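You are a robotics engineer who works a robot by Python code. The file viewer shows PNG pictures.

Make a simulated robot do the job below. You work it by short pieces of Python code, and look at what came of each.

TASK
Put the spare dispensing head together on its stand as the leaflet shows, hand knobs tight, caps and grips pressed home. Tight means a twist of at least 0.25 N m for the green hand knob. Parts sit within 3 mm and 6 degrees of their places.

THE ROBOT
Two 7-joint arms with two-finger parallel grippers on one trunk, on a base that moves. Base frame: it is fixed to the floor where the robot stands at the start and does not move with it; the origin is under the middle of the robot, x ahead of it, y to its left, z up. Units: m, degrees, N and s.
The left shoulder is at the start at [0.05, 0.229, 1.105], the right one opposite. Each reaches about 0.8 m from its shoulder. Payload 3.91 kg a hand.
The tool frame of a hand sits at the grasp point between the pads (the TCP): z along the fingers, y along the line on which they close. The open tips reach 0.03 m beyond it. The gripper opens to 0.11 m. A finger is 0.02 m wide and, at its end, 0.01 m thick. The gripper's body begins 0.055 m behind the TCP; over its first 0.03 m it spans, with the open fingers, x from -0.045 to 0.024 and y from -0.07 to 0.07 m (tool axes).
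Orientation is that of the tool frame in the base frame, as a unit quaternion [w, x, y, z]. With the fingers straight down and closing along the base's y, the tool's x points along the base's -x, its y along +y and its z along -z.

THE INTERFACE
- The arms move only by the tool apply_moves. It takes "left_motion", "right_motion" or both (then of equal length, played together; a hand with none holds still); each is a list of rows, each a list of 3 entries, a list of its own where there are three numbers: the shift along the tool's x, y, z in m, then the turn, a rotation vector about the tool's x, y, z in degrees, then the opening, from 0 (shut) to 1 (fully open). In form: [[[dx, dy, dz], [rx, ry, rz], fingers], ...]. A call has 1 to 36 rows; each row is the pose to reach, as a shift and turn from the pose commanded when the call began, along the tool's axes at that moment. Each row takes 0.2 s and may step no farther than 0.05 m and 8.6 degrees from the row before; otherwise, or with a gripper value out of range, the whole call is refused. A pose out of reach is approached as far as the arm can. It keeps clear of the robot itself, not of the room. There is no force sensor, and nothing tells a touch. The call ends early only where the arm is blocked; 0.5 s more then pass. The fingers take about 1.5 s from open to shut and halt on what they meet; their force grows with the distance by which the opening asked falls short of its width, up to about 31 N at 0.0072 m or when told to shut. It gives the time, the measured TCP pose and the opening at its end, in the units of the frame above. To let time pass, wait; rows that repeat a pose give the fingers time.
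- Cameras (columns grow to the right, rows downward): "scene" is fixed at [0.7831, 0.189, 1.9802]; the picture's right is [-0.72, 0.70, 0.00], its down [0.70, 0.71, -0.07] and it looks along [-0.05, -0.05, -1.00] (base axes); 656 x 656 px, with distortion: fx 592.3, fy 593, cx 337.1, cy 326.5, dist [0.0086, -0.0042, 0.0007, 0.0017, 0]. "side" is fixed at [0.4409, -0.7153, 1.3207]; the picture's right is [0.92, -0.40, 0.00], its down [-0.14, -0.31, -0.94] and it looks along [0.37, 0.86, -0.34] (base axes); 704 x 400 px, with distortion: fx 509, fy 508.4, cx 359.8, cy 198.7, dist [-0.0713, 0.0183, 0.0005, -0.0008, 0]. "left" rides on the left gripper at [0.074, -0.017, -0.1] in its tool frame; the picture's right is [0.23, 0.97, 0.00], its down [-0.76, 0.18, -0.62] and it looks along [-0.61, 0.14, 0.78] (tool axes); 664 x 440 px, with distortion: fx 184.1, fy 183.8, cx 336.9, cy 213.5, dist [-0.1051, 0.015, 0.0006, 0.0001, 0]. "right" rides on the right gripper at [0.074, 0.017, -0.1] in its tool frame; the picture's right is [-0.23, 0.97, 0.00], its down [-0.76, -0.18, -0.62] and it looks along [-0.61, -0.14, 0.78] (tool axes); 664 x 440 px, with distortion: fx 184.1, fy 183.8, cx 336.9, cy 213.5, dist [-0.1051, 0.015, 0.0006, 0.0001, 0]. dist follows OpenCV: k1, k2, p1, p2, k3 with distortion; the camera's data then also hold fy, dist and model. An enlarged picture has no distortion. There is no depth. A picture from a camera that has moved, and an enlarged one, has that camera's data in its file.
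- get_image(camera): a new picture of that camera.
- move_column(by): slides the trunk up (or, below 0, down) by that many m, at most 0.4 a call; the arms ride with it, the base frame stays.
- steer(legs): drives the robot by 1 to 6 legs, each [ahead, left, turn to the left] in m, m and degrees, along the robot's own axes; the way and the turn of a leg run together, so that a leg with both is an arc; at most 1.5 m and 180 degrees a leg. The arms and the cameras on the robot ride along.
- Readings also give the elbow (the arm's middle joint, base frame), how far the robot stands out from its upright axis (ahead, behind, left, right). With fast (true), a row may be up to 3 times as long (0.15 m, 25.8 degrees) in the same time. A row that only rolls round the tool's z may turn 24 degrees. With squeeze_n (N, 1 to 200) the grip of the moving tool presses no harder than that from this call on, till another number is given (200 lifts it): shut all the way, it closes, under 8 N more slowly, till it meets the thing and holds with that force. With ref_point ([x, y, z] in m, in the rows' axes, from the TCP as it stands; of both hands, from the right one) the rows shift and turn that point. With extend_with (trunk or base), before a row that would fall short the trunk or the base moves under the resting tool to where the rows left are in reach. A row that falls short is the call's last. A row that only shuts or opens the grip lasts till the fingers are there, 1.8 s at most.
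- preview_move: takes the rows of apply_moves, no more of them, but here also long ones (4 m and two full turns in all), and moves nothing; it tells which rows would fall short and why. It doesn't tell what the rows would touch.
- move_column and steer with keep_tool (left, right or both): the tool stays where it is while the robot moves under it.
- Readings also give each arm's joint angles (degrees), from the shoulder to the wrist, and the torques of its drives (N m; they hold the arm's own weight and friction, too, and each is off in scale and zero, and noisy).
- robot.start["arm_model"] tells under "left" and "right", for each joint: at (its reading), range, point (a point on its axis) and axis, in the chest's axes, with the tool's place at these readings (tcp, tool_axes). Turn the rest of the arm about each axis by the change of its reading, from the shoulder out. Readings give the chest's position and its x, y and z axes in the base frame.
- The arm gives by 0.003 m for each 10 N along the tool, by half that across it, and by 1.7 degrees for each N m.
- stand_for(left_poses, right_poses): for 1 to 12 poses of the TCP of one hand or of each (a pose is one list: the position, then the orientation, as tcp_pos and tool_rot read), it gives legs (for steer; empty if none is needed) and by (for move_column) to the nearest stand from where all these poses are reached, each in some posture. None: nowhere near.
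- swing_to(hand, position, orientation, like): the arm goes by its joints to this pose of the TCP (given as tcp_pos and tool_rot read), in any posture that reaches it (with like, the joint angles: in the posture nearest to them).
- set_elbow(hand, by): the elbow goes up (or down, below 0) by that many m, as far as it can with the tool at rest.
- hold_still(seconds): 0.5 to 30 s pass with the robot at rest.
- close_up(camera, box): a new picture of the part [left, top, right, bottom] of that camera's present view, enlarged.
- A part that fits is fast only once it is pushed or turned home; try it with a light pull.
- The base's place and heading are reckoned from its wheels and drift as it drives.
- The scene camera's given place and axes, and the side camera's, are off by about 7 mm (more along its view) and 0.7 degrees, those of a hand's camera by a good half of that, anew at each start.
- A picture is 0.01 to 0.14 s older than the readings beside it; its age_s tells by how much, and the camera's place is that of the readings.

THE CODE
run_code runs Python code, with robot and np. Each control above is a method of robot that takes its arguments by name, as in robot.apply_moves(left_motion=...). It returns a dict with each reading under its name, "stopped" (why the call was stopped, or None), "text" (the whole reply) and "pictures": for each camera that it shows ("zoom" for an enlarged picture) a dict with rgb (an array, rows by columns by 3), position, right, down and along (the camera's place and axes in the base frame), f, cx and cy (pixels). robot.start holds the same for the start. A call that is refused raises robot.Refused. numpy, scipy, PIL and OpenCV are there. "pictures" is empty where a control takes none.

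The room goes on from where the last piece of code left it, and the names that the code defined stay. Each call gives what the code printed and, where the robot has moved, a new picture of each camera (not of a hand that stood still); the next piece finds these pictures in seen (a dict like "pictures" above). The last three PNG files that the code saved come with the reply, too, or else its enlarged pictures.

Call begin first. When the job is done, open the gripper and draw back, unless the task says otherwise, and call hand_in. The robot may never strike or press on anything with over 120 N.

Request:
begin()

```text
The code runs in /workdir/runs/start0.
t: 0.0
left_tcp_pos: [0.3959, 0.3204, 1.1638]
left_tool_rot: [0.0, 0.0, 1.0, 0.0]
left_gripper_width: 0.1101
left_joint angles: [-18.1, 131.2, 38.2, 96.5, -49.5, 97.2, -150.4]
left_joint torques: [8.55, 6.14, 4.69, -3.21, -0.06, -0.05, 0.12]
left_elbow: [0.1284, 0.4534, 1.3037]
right_tcp_pos: [0.4163, -0.0017, 1.1695]
right_tool_rot: [0.001, 0.001, 1.0, 0.0]
right_gripper_width: 0.1098
right_joint angles: [111.8, 9.0, -71.1, 77.6, -71.9, 115.2, -103.6]
right_joint torques: [9.38, 1.02, 7.7, -1.46, 0.07, 0.04, 0.01]
right_elbow: [0.3367, -0.2594, 1.2246]
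trunk travel left (down, up): [-0.325, 0.178]
robot x, y, heading: [-0.0014, -0.0013, -0.1]
stands out: [0.462, 0.295, 0.528, 0.326]
chest position: [-0.0009, 0.0001, 1.1054]
chest axes: [[1.0, 0.0, 0.0], [0.0, 1.0, 0.0], [0.0, 0.0, 1.0]]
at 0 s; pictures: scene, right, left, side
```

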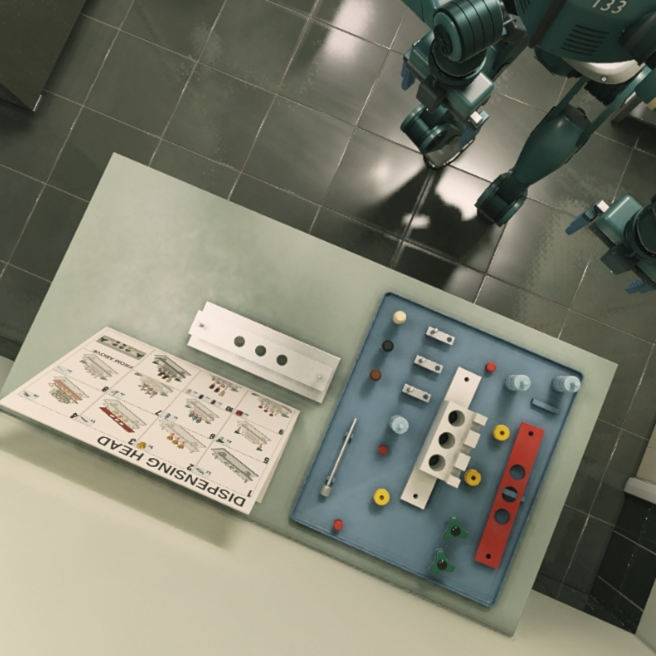

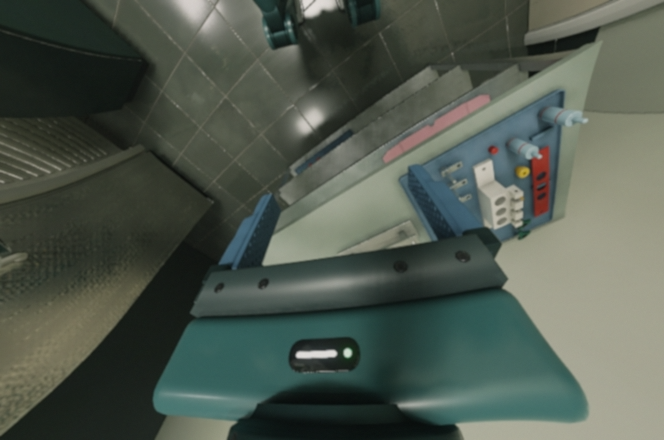

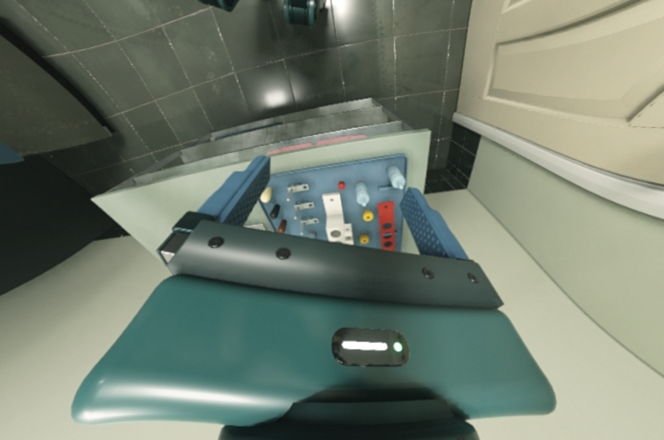

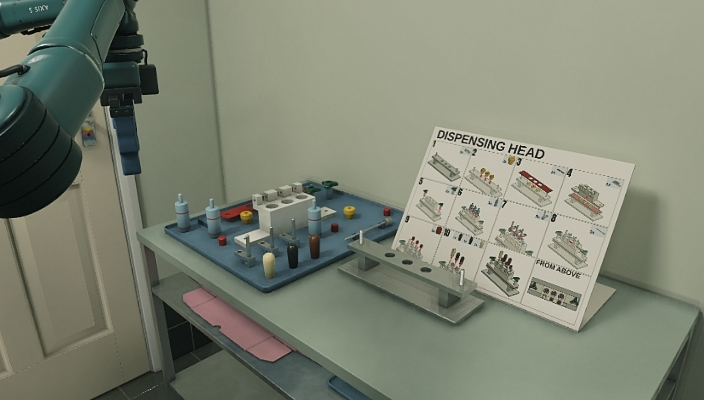

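```python
import time
from PIL import Image
def save(p, name):
    Image.fromarray(p['rgb'] if isinstance(p, dict) else p).save(name)
r=robot.close_up(camera='side', box=[385,120,645,335])
print(r['text'])
print(r['pictures']['zoom']['rgb'].shape)
r=robot.close_up(camera='scene', box=[0,320,310,520])
print(r['pictures']['zoom']['rgb'].shape)
print(robot.start.keys())
print(robot.start['arm_model'])
```

```text
1.80 times; it has an f, cx and cy of its own
(397, 704, 3)
(656, 656, 3)
dict_keys(['stopped', 'text', 't', 'left_tcp_pos', 'left_tool_rot', 'left_gripper_width', 'left_joint angles', 'left_joint torques', 'left_elbow', 'right_tcp_pos', 'right_tool_rot', 'right_gripper_width', 'right_joint angles', 'right_joint torques', 'right_elbow', 'trunk travel left (down, up)', 'robot x, y, heading', 'stands out', 'chest position', 'chest axes', 'pictures', 'arm_model'])
{'left': {'at': [-18.09, 131.24, 38.16, 96.47, -49.5, 97.21, -150.45], 'range': [[-66.0, 170.0], [-23.0, 147.0], [-147.0, 147.0], [2.0, 144.0], [-164.0, 164.0], [-115.0, 115.0], [-172.0, 172.0]], 'point': [[0.05, 0.1646, 0.0], [0.05, 0.229, 0.0], [0.069, 0.2989, 0.0583], [0.1313, 0.4539, 0.1982], [0.2202, 0.421, 0.2232], [0.3962, 0.3211, 0.2488], [0.3963, 0.3212, 0.1938]], 'axis': [[0.0, -1.0, 0.0], [0.9506, 0.0, -0.3105], [-0.2047, -0.7519, -0.6267], [0.4038, 0.5184, -0.7538], [-0.8629, 0.4895, -0.1256], [0.4933, 0.8699, 0.0008], [-0.0005, -0.0006, 1.0]], 'slides': [False, False, False, False, False, False, False], 'tcp': [0.3963, 0.3212, 0.0588], 'tool_axes': [[-1.0, 0.0001, -0.0005], [0.0001, 1.0, 0.0006], [0.0005, 0.0006, -1.0]]}, 'right': {'at': [111.79, 8.97, -71.14, 77.63, -71.85, 115.16, -103.58], 'range': [[-66.0, 170.0], [-23.0, 147.0], [-147.0, 147.0], [2.0, 144.0], [-164.0, 164.0], [-115.0, 115.0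], [-172.0, 172.0]], 'point': [[0.05, -0.1646, 0.0], [0.05, -0.229, 0.0], [0.1353, -0.2435, 0.0341], [0.3347, -0.2586, 0.1208], [0.373, -0.1813, 0.1672], [0.4165, -0.0018, 0.254], [0.4165, -0.0018, 0.199]], 'axis': [[0.0, -1.0, 0.0], [0.3712, 0.0, -0.9286], [0.9172, -0.1559, 0.3667], [-0.3981, -0.3193, 0.86], [0.2132, 0.8796, 0.4253], [-0.9718, 0.2356, -0.0002], [0.0002, 0.0, -1.0]], 'slides': [False, False, False, False, False, False, False], 'tcp': [0.4165, -0.0018, 0.064], 'tool_axes': [[-1.0, 0.0009, -0.0002], [0.0009, 1.0, 0.0], [0.0002, 0.0, -1.0]]}}
at 0 s; pictures: 002_zoom.png, 003_zoom.png
```

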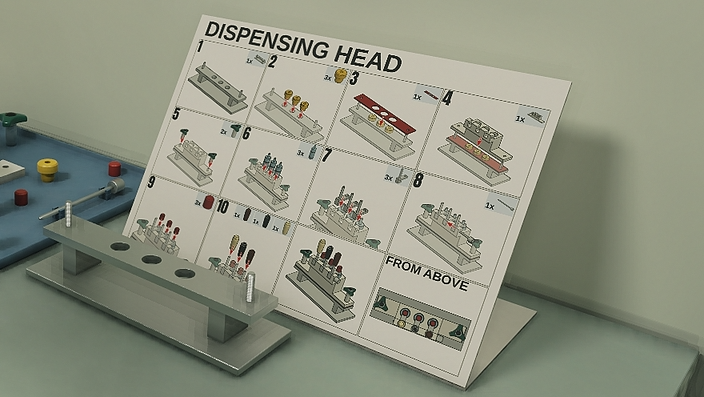

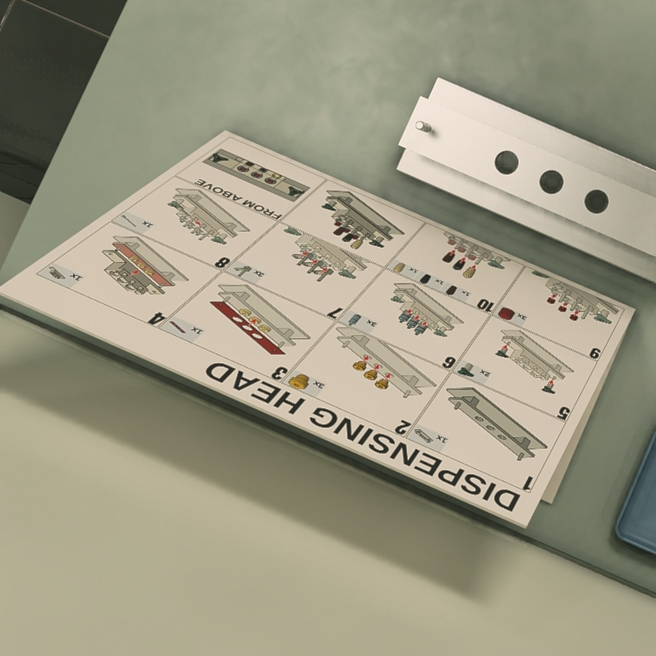

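```python
def zoom(cam, box, name=None):
    r=robot.close_up(camera=cam, box=[int(b) for b in box])
    p=r['pictures']['zoom']
    if name: save(p,name)
    return p
zoom('side',[420,132,540,200],'a.png')
zoom('side',[510,150,630,230],'b.png')
zoom('side',[400,175,510,240],'c.png')
```

```text
at 0 s; pictures: a.png, b.png, c.png
```

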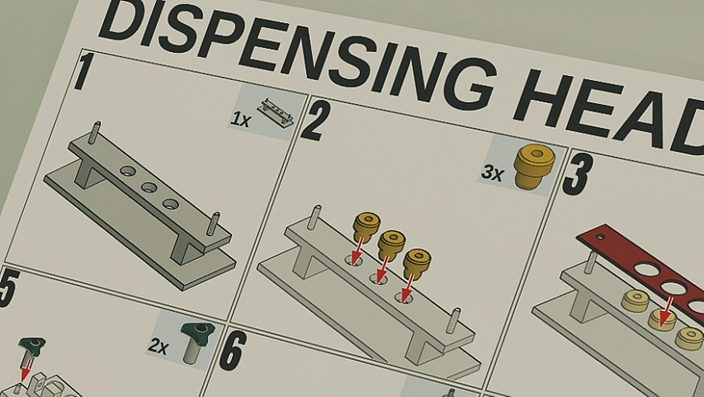

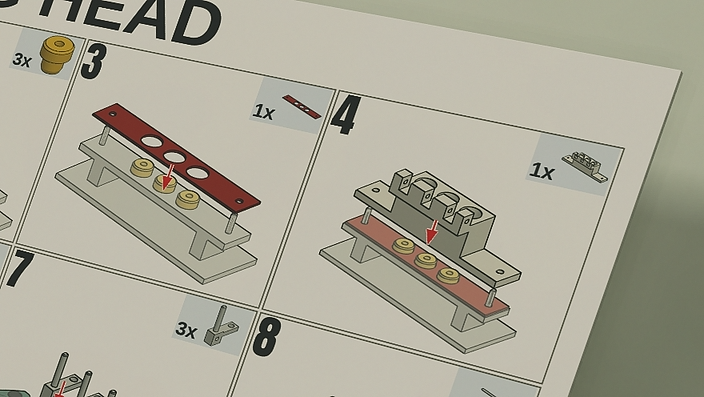

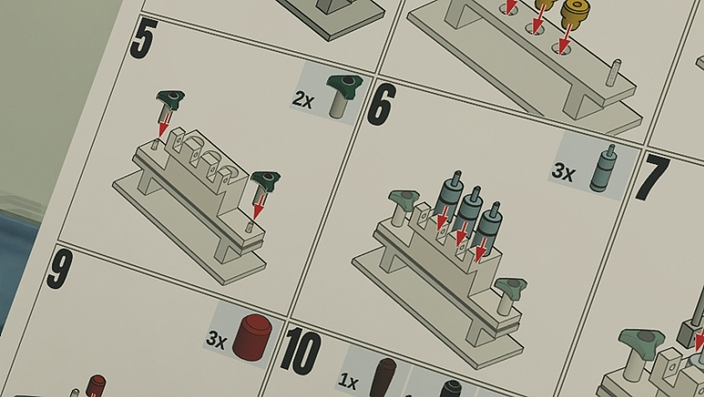

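```python
zoom('side',[490,195,610,265],'a.png')
zoom('side',[385,215,495,280],'b.png')
zoom('side',[475,240,600,320],'c.png')
```

```text
at 0 s; pictures: a.png, b.png, c.png
```

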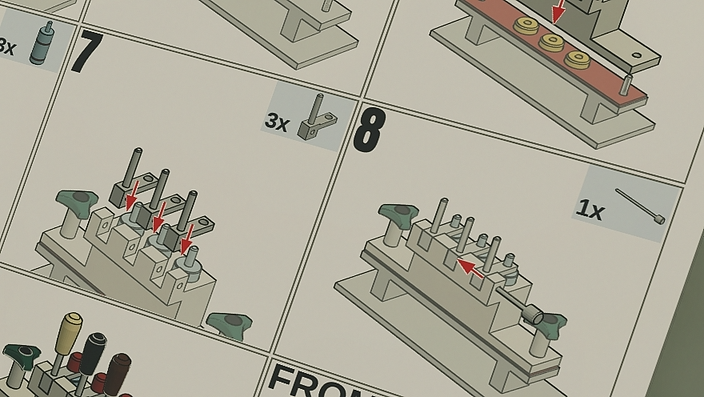

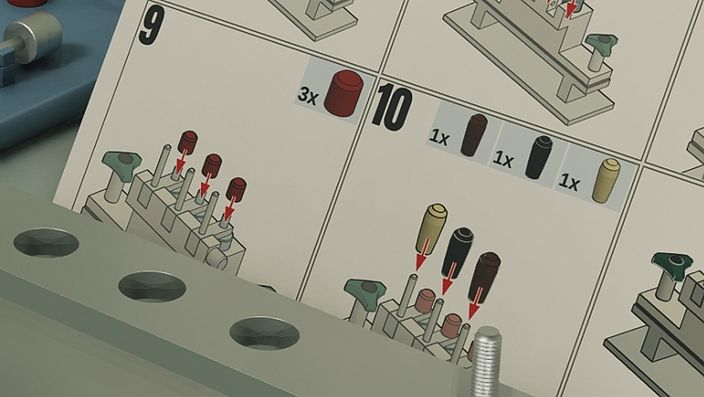

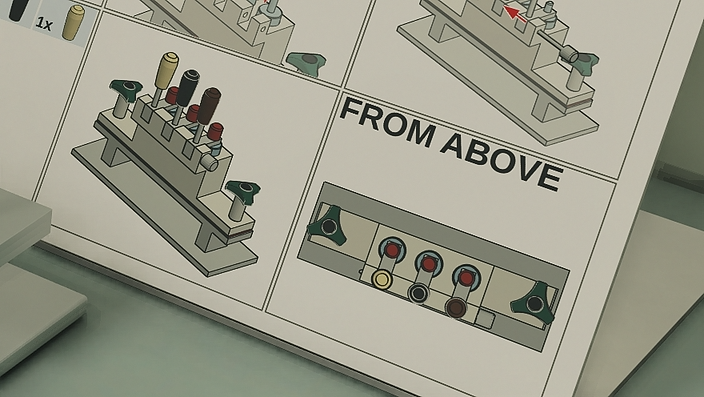

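```python
zoom('scene',[280,280,600,620],'a.png')
zoom('side',[155,170,410,310],'b.png')
zoom('side',[325,220,505,330],'c.png')
```

```text
at 0 s; pictures: a.png, b.png, c.png
```

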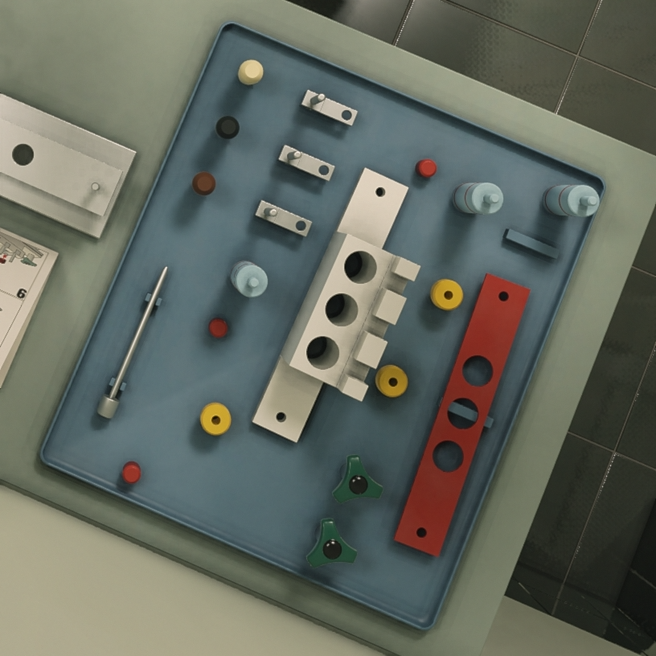

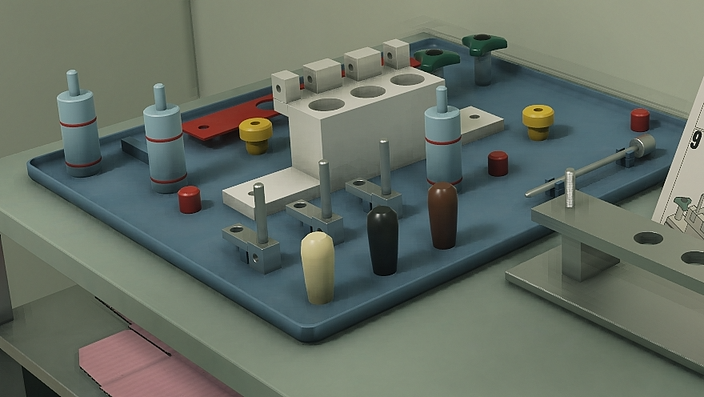

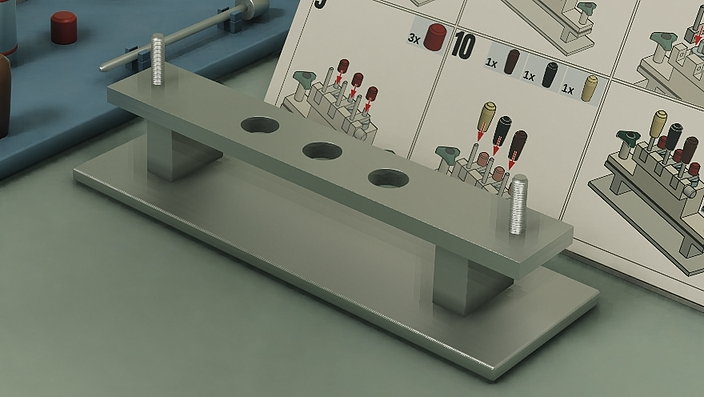

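```python
zoom('side',[165,185,285,253],'a.png')
zoom('side',[220,210,340,285],'b.png')
zoom('side',[290,172,410,250],'c.png')
```

```text
at 0 s; pictures: a.png, b.png, c.png
```

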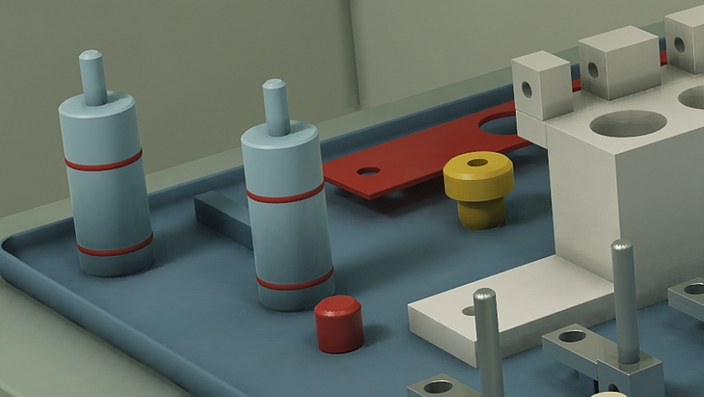

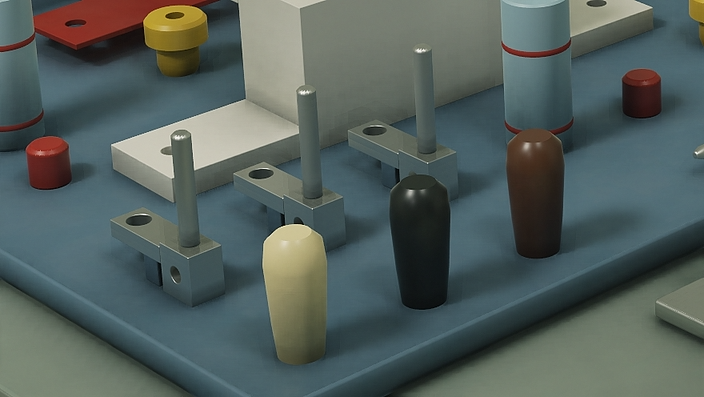

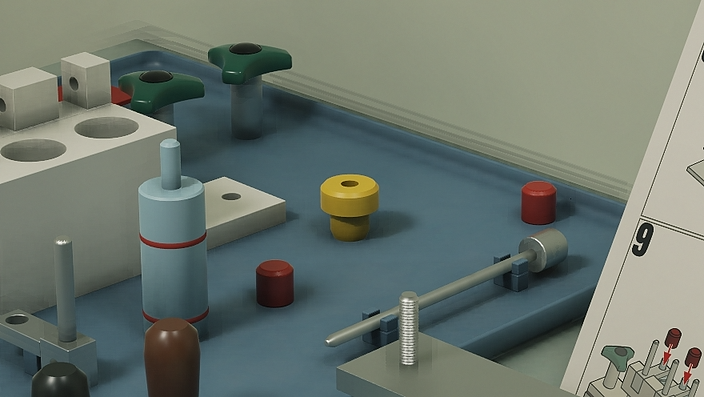

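```python
zoom('scene',[455,360,595,500],'a.png')
zoom('scene',[420,460,550,590],'b.png')
zoom('scene',[355,300,475,420],'c.png')
```

```text
at 0 s; pictures: a.png, b.png, c.png
```

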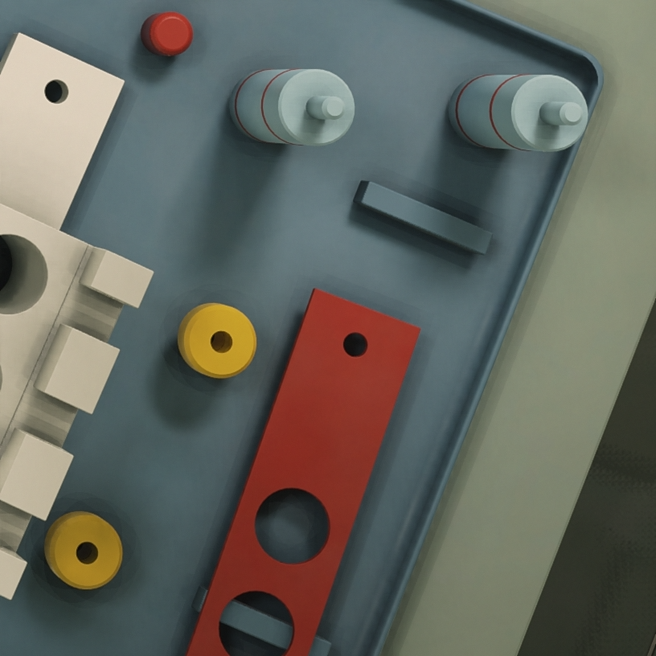

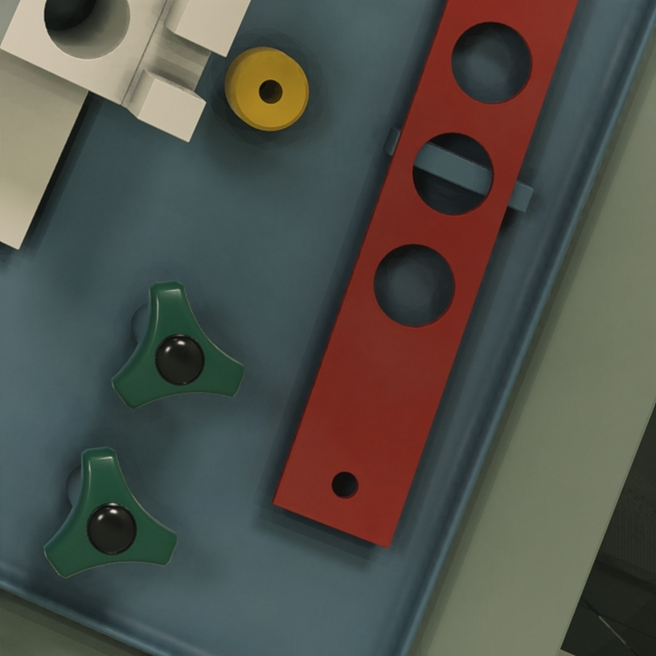

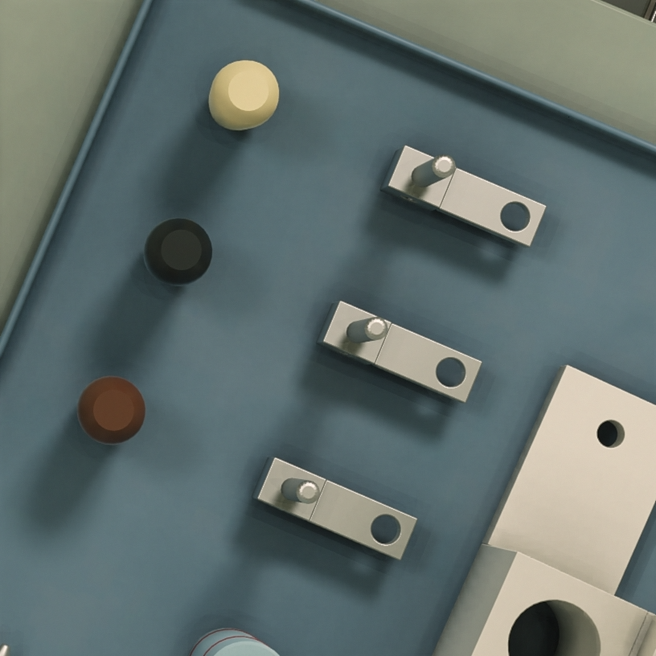

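```python
import cv2
from scipy.spatial.transform import Rotation as Rot
for k,p in robot.start['pictures'].items():
    print(k,{a:b for a,b in p.items() if a!='rgb'})
z=zoom('scene',[180,290,350,410],'a.png')
print({a:b for a,b in z.items() if a!='rgb'})
def ray(p,u,v):
    f=p['f']; fy=p.get('fy',f)
    if 'dist' in p and p['dist'] is not None:
        K=np.array([[f,0,p['cx']],[0,fy,p['cy']],[0,0,1]])
        x,y=cv2.undistortPointsIter(np.array([[[u,v]]],float),K,np.array(p['dist'],float),None,None,(cv2.TERM_CRITERIA_COUNT|cv2.TERM_CRITERIA_EPS,50,1e-9))[0,0]
    else:
        x=(u-p['cx'])/f; y=(v-p['cy'])/fy
    d=np.array(p['right'])*x+np.array(p['down'])*y+np.array(p['along'])
    return np.array(p['position'],float), d/np.linalg.norm(d)
def tri(*rays):
    A=np.zeros((3,3));b=np.zeros(3)
    for o,d in rays:
        M=np.eye(3)-np.outer(d,d);A+=M;b+=M@o
    X=np.linalg.solve(A,b)
    return X,[float(np.linalg.norm(np.cross(X-o,d))) for o,d in rays]
def onz(r,z):
    o,d=r; return o+d*(z-o[2])/d[2]
np.set_printoptions(precision=4,suppress=True,linewidth=160)
S=robot.start['pictures']['scene'];D=robot.start['pictures']['side']
for n,a,b in [('studL',(319,377),(361,231)),('studR',(202,325),(462,272)),('hole mid',(260.5,350.5),(407.5,261)),('grip cream',(400,317),(269,254)),('cap',(338,525),(387,208)),('noz',(381,497),(349.5,207)),('table corner',(615,363),(136,235)),('piston',(571,383),(180,194))]:
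    print(n,tri(ray(S,*a),ray(D,*b)))
```

```text
scene {'position': array([0.7831, 0.189 , 1.9802]), 'right': array([-0.7164,  0.6977,  0.    ]), 'down': array([ 0.6959,  0.7146, -0.0718]), 'along': array([-0.0501, -0.0514, -0.9974]), 'f': 592.3, 'cx': 337.1, 'cy': 326.5, 'fy': 593.0, 'dist': array([ 0.0086, -0.0042,  0.0007,  0.0017,  0.    ]), 'model': 'radial', 'age_s': 0.029}
right {'position': array([0.3434, 0.0154, 1.2693]), 'right': array([2.300e-01, 9.732e-01, 7.000e-04]), 'down': array([ 0.7609, -0.1803,  0.6232]), 'along': array([ 0.6067, -0.1429, -0.782 ]), 'f': 184.1, 'cx': 336.9, 'cy': 213.5, 'fy': 183.8, 'dist': array([-1.051e-01,  1.500e-02,  6.000e-04,  1.000e-04,  0.000e+00]), 'model': 'radial', 'age_s': 0.028}
left {'position': array([0.3227, 0.3051, 1.2634]), 'right': array([-2.261e-01,  9.741e-01,  2.000e-04]), 'down': array([0.7606, 0.1764, 0.6248]), 'along': array([ 0.6086,  0.1414, -0.7808]), 'f': 184.1, 'cx': 336.9, 'cy': 213.5, 'fy': 183.8, 'dist': array([-1.051e-01,  1.500e-02,  6.000e-04,  1.000e-04,  0.000e+00]), 'model': 'radial', 'age_s': 0.021}
side {'position': array([ 0.4409, -0.7153,  1.3207]), 'right': array([ 0.917, -0.399,  0.   ]), 'down': array([-0.1368, -0.3145, -0.9393]), 'along': array([ 0.3748,  0.8613, -0.343 ]), 'f': 509.0, 'cx': 359.8, 'cy': 198.7, 'fy': 508.4, 'dist': array([-0.0713,  0.0183,  0.0005, -0.0008,  0.    ]), 'model': 'radial', 'age_s': 0.044}
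{'position': array([0.7831, 0.189 , 1.9802]), 'right': array([-0.7164,  0.6977,  0.    ]), 'down': array([ 0.6959,  0.7146, -0.0718]), 'along': array([-0.0501, -0.0514, -0.9974]), 'f': 2284.9, 'cx': 606.3, 'cy': 237.5, 'age_s': 0.029}
studL (array([0.823 , 0.1735, 0.8958]), [0.006826105696090005, 0.0068261056960901454])
studR (array([ 0.9155, -0.0499,  0.8886]), [0.011693995494133353, 0.011693995494133328])
hole mid (array([0.8695, 0.0599, 0.8695]), [0.008664118498009186, 0.008664118498008808])
grip cream (array([0.6351, 0.2   , 0.8683]), [0.0053482220650655585, 0.005348222065065531])
cap (array([0.9929, 0.3956, 0.8418]), [0.008140181716753517, 0.008140181716753073])
noz (array([0.8963, 0.4137, 0.8535]), [0.006571568815351558, 0.006571568815351385])
table corner (array([0.3842, 0.5618, 0.8053]), [0.0023348615079838387, 0.0023348615079837945])
piston (array([0.5012, 0.4969, 0.9179]), [0.0005642950626229551, 0.0005642950626232033])
at 0 s; pictures: a.png
```

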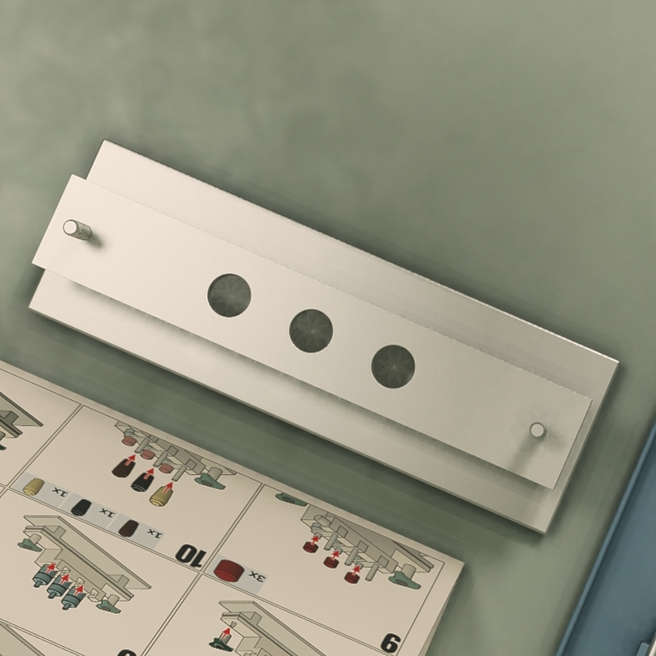

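```python
th=np.radians(22.5)
U=np.array([np.cos(th),np.sin(th),0]);V=np.array([-np.sin(th),np.cos(th),0]);Z=np.array([0,0,1.])
def uv(X): return np.array([X@U,X@V,X[2]])
for n,a,z in [('tblNL',(616,363),.81),('tblNR',(113,153),.81),('tblFL',(514,636),.81),('wheelL',(497,205),.08),('wheelR',(422,128),.08),('trayNR',(388,293),.82),('trayNL',(585,374),.82),('trayFL',(492,607),.82),('trayFR',(291,521),.82),
  ('noz1',(381,497),.845),('noz2',(473,478),.845),('noz3',(501,432),.845),('cap1',(338,525),.835),('cap2',(383,450),.835),('cap3',(490,367),.835),('knob1',(442,565),.865),('knob2',(455,531),.865),('gasket',(509,494),.83),('block',(446,440),.88),('pinhead',(326,492),.84),('pintip',(355,418),.84),('pist1',(400,425),.9),('pist2',(520,383),.9),('pist3',(571,383),.9),('lev1',(436,331),.87),('cream',(400,317),.87),('stand',(260.5,350.5),.865),('leafTL',(249,514),1.04),('leafBL',(299,411),.81),('leafBR',(107,327),.81),('wallfloor',(625,493),0),('wallfloor2',(590,590),0)]:
    X=onz(ray(S,*a),z);print(n,X,uv(X))
print(tri(ray(S,249,514),ray(D,436,127)),tri(ray(S,0,405),ray(D,635,164)))
zoom('scene',[356,0,656,300],'a.png')
zoom('side',[0,180,380,400],'b.png')
```

```text
tblNL [0.3819 0.5622 0.81  ] [0.568  0.3732 0.81  ]
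tblNR [ 0.8041 -0.44    0.81  ] [ 0.5745 -0.7142  0.81  ]
tblFL [0.8948 0.7849 0.81  ] [1.127  0.3827 0.81  ]
wheelL [0.0377 0.1702 0.08  ] [0.1    0.1428 0.08  ]
wheelR [ 0.031  -0.1832  0.08  ] [-0.0415 -0.1811  0.08  ]
trayNR [0.6068 0.1518 0.82  ] [ 0.6187 -0.092   0.82  ]
trayNL [0.4438 0.532  0.82  ] [0.6136 0.3216 0.82  ]
trayFL [0.8859 0.7141 0.82  ] [1.0918 0.3207 0.82  ]
trayFR [1.0487 0.3348 0.82  ] [ 1.097 -0.092  0.82 ]
noz1 [0.891  0.4179 0.845 ] [0.9831 0.0451 0.845 ]
noz2 [0.7422 0.5135 0.845 ] [0.8822 0.1904 0.845 ]
noz3 [0.6434 0.4901 0.845 ] [0.782  0.2066 0.845 ]
cap1 [0.9866 0.4002 0.835 ] [ 1.0647 -0.0078  0.835 ]
cap2 [0.8275 0.3601 0.835 ] [0.9023 0.016  0.835 ]
cap3 [0.5692 0.3913 0.835 ] [0.6756 0.1437 0.835 ]
knob1 [0.8946 0.5782 0.865 ] [1.0478 0.1918 0.865 ]
knob2 [0.8346 0.552  0.865 ] [0.9823 0.1906 0.865 ]
gasket [0.7138 0.5864 0.83  ] [0.8839 0.2686 0.83  ]
block [0.7302 0.4209 0.88  ] [0.8357 0.1094 0.88  ]
pinhead [0.9595 0.3399 0.84  ] [ 1.0165 -0.0532  0.84  ]
pintip [0.8233 0.2793 0.84  ] [ 0.8675 -0.0571  0.84  ]
pist1 [0.7718 0.3401 0.9   ] [0.8432 0.0188 0.9   ]
pist2 [0.563  0.4379 0.9   ] [0.6877 0.1891 0.9   ]
pist3 [0.497 0.502 0.9  ] [0.6513 0.2736 0.9   ]
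lev1 [0.6003 0.2673 0.87  ] [0.6569 0.0172 0.87  ]
cream [0.6301 0.2015 0.87  ] [ 0.6593 -0.055   0.87  ]
stand [0.862  0.0633 0.865 ] [ 0.8206 -0.2714  0.865 ]
leafTL [1.0377 0.2539 1.04  ] [ 1.0559 -0.1625  1.04  ]
leafBL [0.8936 0.1954 0.81  ] [ 0.9003 -0.1615  0.81  ]
leafBR [ 1.0517 -0.1889  0.81  ] [ 0.8993 -0.577   0.81  ]
wallfloor [0.3899 1.134  0.    ] [0.7941 0.8984 0.    ]
wallfloor2 [0.6936 1.2675 0.    ] [1.1259 0.9056 0.    ]
(array([1.0351, 0.2467, 1.0811]), [0.0093347724065684, 0.0093347724065682]) (array([ 1.1973, -0.139 ,  1.0766]), [0.012791106295435497, 0.012791106295435346])
at 0 s; pictures: a.png, b.png
```

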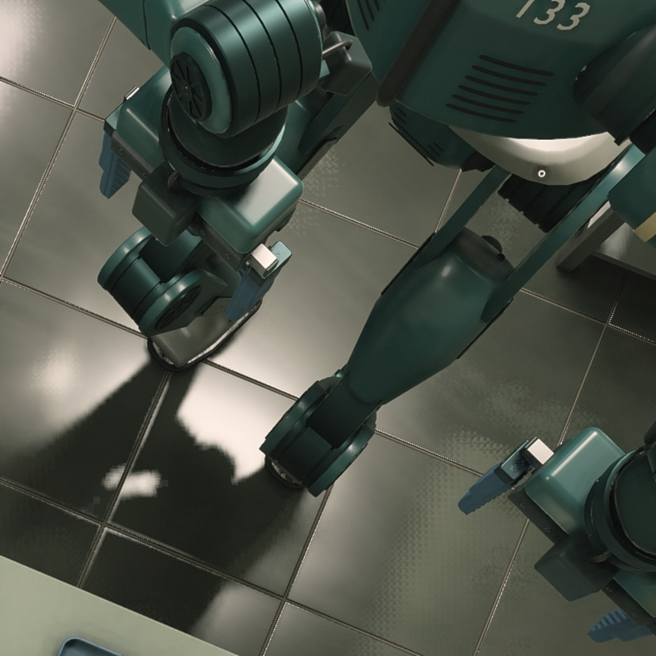

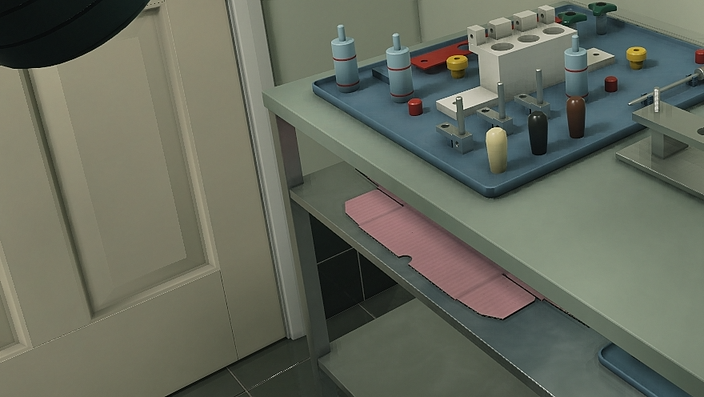

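```python
import pickle
def q2R(q): return Rot.from_quat([q[1],q[2],q[3],q[0]]).as_matrix()
def R2q(R):
    x,y,z,w=Rot.from_matrix(R).as_quat(); return [float(w),float(x),float(y),float(z)]
def Rz(a): return Rot.from_euler('z',a,degrees=True).as_matrix()
def Rax(ax,a): return Rot.from_rotvec(np.array(ax,float)/np.linalg.norm(ax)*np.radians(a)).as_matrix()
RD=np.diag([-1.,1,-1])
ST={'r':robot.start}
def meas(h,r=None):
    r=r or ST['r']; return np.array(r[h+'_tcp_pos'],float),q2R(r[h+'_tool_rot'])
CMD={h:meas(h) for h in('left','right')}
GR={'left':1.0,'right':1.0}
print(repr(robot.start['left_tcp_pos']),repr(robot.start['left_tool_rot']),repr(robot.start['left_joint torques']))
Rp=robot.start['pictures']['right'];Lp=robot.start['pictures']['left']
z=zoom('right',[230,0,410,110],'a.png');print({a:b for a,b in z.items() if a!='rgb'})
print(tri(ray(S,407,128),ray(Rp,283,42)))
print(tri(ray(S,493,213),ray(Rp,365,17),ray(Lp,300,20)))
def pose(p,R): return [float(a) for a in p]+R2q(R)
Rt=Rz(22.5)@RD
def W(u,v,z): return U*u+V*v+Z*z
r=robot.stand_for(left_poses=[pose(W(1.065,-0.008,.84),Rt),pose(W(1.048,.19,.86),Rt),pose(W(.82,-.39,.95),Rt),pose(W(.65,.27,.88),Rt),pose(W(.66,-.05,.86),Rt)])
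print(r)
```

```text
[0.3959, 0.3204, 1.1638] [0.0, 0.0, 1.0, 0.0] [8.55, 6.14, 4.69, -3.21, -0.06, -0.05, 0.12]
{'position': array([0.3434, 0.0154, 1.2693]), 'right': array([0.23  , 0.9732, 0.0007]), 'down': array([ 0.7609, -0.1803,  0.6232]), 'along': array([ 0.6067, -0.1429, -0.782 ]), 'f': 540.3, 'cx': 393.6, 'cy': 756.1, 'age_s': 0.028}
(array([ 0.1807, -0.1532,  0.3832]), [0.0004180337409894223, 0.00041803374098949584])
(array([0.1884, 0.1591, 0.425 ]), [0.02344901103865247, 0.008171912169332935, 0.01568593717094545])
{'stopped': None, 'text': 'legs: None\nby: None', 'legs': None, 'by': None, 'pictures': {}}
at 0 s; pictures: scene, side, a.png
```

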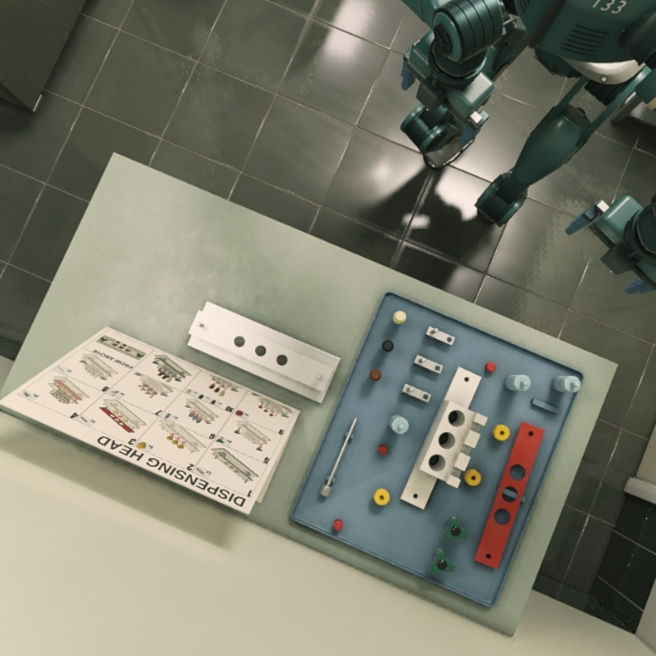

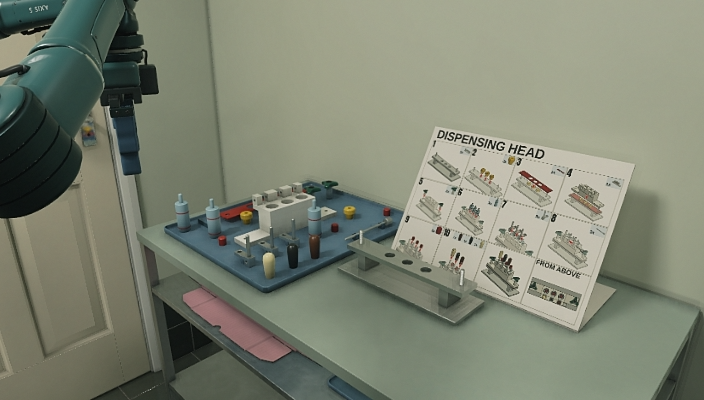

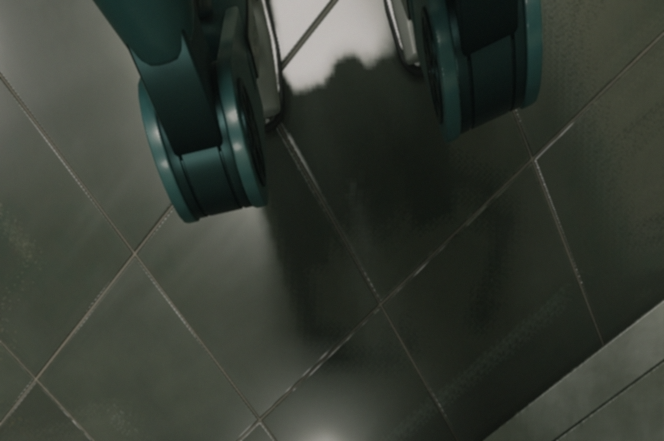

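```python
def upd(r,resync=()):
    ST['r']=r
    for h in resync: CMD[h]=meas(h,r)
    return r
def status(r=None):
    r=r or ST['r']
    print('t',r['t'],'stopped',r['stopped'],'base',r['robot x, y, heading'],'chest',r['chest position'],'out',r['stands out'])
    for h in('left','right'):
        p,R=meas(h,r); print(h,'uvz',uv(p),'w',r[h+'_gripper_width'],'q',r[h+'_joint angles'],'tq',r[h+'_joint torques'])
t=W(0.28,-0.22,0)
r=upd(robot.steer(legs=[[float(t[0]),float(t[1]),0],[0,0,22.5]]),('left','right'))
print(r['text']);status()
```

```text
t: 6.8
left_tcp_pos: [0.7228, 0.2335, 1.1637]
left_tool_rot: [0.0, -0.001, 1.0, 0.0]
left_gripper_width: 0.1101
left_joint angles: [-18.1, 131.2, 38.2, 96.5, -49.5, 97.2, -150.4]
left_joint torques: [8.48, 6.45, 4.8, -3.03, -0.03, -0.03, 0.07]
left_elbow: [0.4553, 0.3673, 1.3007]
right_tcp_pos: [0.7425, -0.089, 1.1683]
right_tool_rot: [0.0, -0.001, 1.0, 0.0]
right_gripper_width: 0.1098
right_joint angles: [111.8, 9.0, -71.1, 77.6, -71.9, 115.2, -103.6]
right_joint torques: [9.14, 0.8, 7.59, -1.36, 0.08, 0.03, 0.01]
right_elbow: [0.6642, -0.3462, 1.2256]
trunk travel left (down, up): [-0.325, 0.178]
robot x, y, heading: [0.3281, -0.0873, 0.2]
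stands out: [0.462, 0.295, 0.528, 0.326]
chest position: [0.327, -0.0878, 1.1053]
chest axes: [[1.0, 0.0024, 0.0], [-0.0024, 1.0, 0.0], [0.0, 0.0, 1.0]]
stopped in leg 1: the robot was blocked (the scanner: something stands in the base's way); the commanded pose is now the measured one
t 6.8 stopped stopped in leg 1: the robot was blocked (the scanner: something stands in the base's way); the commanded pose is now the measured one base [0.3281, -0.0873, 0.2] chest [0.327, -0.0878, 1.1053] out [0.462, 0.295, 0.528, 0.326]
left uvz [ 0.7571 -0.0609  1.1637] w 0.1101 q [-18.1, 131.2, 38.2, 96.5, -49.5, 97.2, -150.4] tq [8.48, 6.45, 4.8, -3.03, -0.03, -0.03, 0.07]
right uvz [ 0.6519 -0.3664  1.1683] w 0.1098 q [111.8, 9.0, -71.1, 77.6, -71.9, 115.2, -103.6] tq [9.14, 0.8, 7.59, -1.36, 0.08, 0.03, 0.01]
at 7 s; pictures: scene, right, left, side
```

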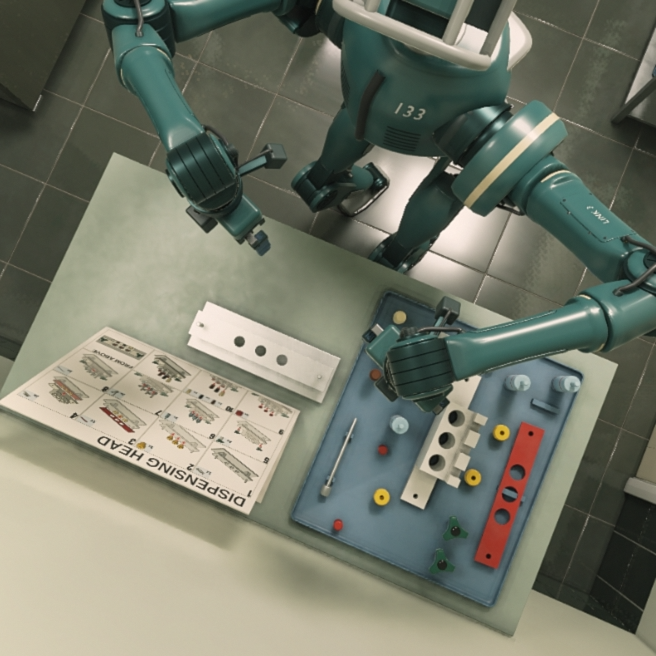

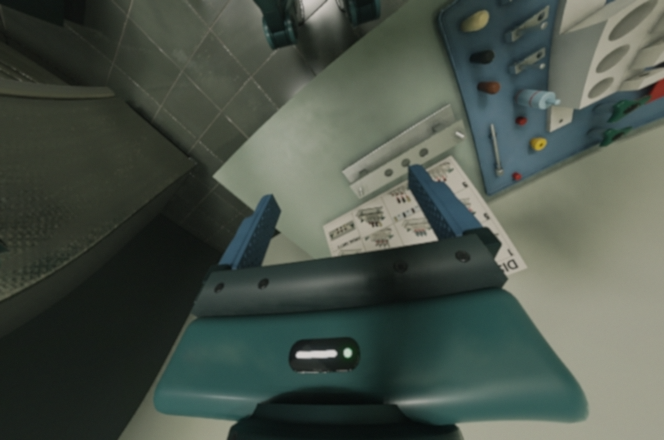

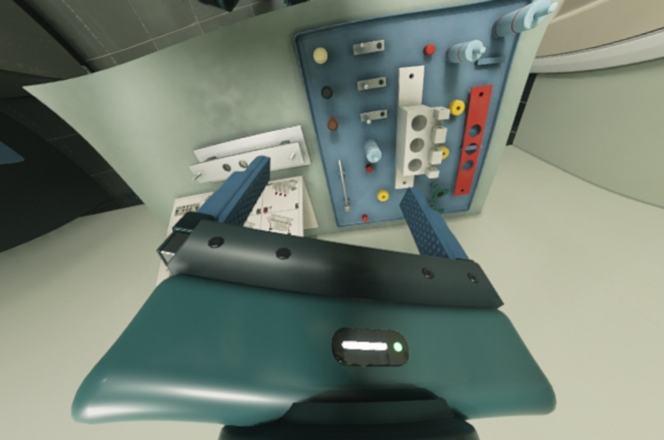

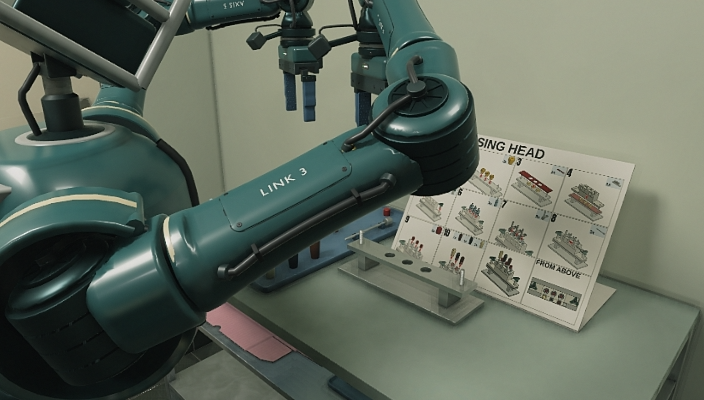

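```python
r=upd(robot.steer(legs=[[-0.02,-0.01,0],[0,0,22.3]]),('left','right'))
status()
```

```text
t 8.8 stopped None base [0.3055, -0.0983, 22.2] chest [0.3065, -0.0986, 1.1051] out [0.462, 0.295, 0.528, 0.326]
left uvz [0.6456 0.1102 1.1635] w 0.1101 q [-18.1, 131.2, 38.2, 96.5, -49.5, 97.2, -150.4] tq [8.19, 6.5, 4.84, -3.5, -0.04, 0.08, 0.14]
right uvz [ 0.6612 -0.2128  1.1688] w 0.1098 q [111.8, 9.0, -71.2, 77.6, -71.9, 115.2, -103.6] tq [8.73, 1.18, 7.82, -1.18, 0.09, -0.08, 0.02]
at 9 s; pictures: scene, right, left, side
```

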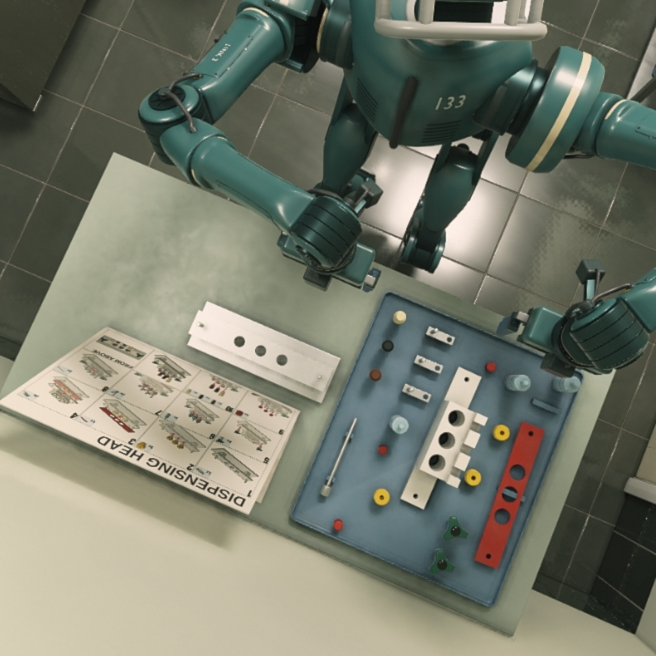

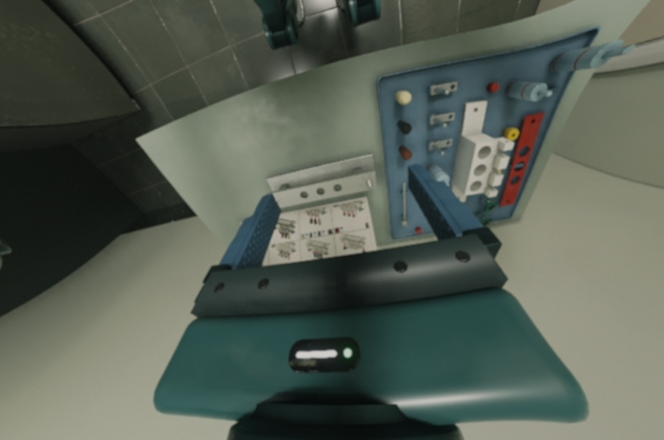

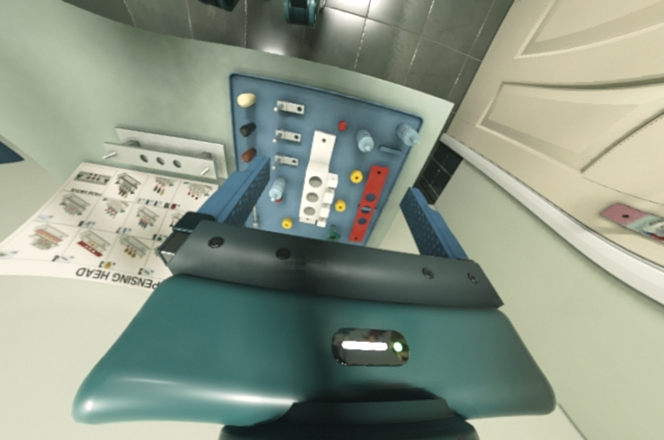

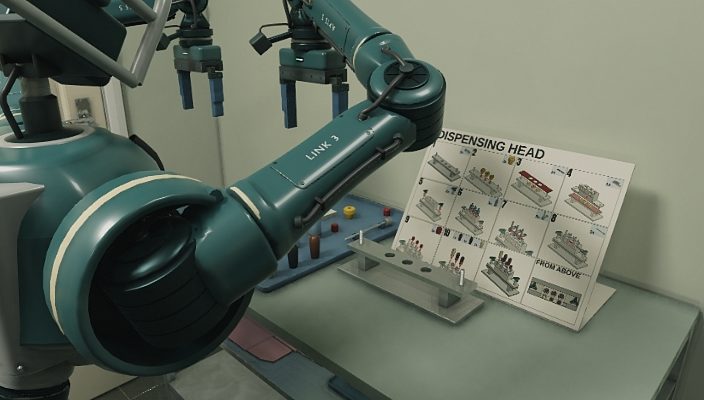

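```python
r=upd(robot.steer(legs=[[0.07,0,0]]),('left','right'))
status(); b=r['robot x, y, heading'];print(uv(np.array([b[0],b[1],0])))
zoom('scene',[280,150,480,330],'a.png')
zoom('right',[230,0,410,110],'b.png')
```

```text
t 11.6 stopped stopped in leg 1: the robot was blocked (the scanner: something stands in the base's way); the commanded pose is now the measured one base [0.3263, -0.0896, 22.0] chest [0.3249, -0.0912, 1.1054] out [0.462, 0.295, 0.528, 0.326]
left uvz [0.6651 0.1113 1.1636] w 0.1101 q [-18.1, 131.2, 38.2, 96.5, -49.5, 97.2, -150.4] tq [8.6, 6.17, 4.66, -2.98, 0.0, -0.01, 0.08]
right uvz [ 0.6813 -0.2141  1.1694] w 0.1098 q [111.8, 9.0, -71.1, 77.6, -71.9, 115.2, -103.6] tq [9.27, 0.9, 7.88, -1.6, 0.07, 0.01, 0.03]
[ 0.2672 -0.2076  0.    ]
at 12 s; pictures: scene, right, left, side, a.png, b.png
```

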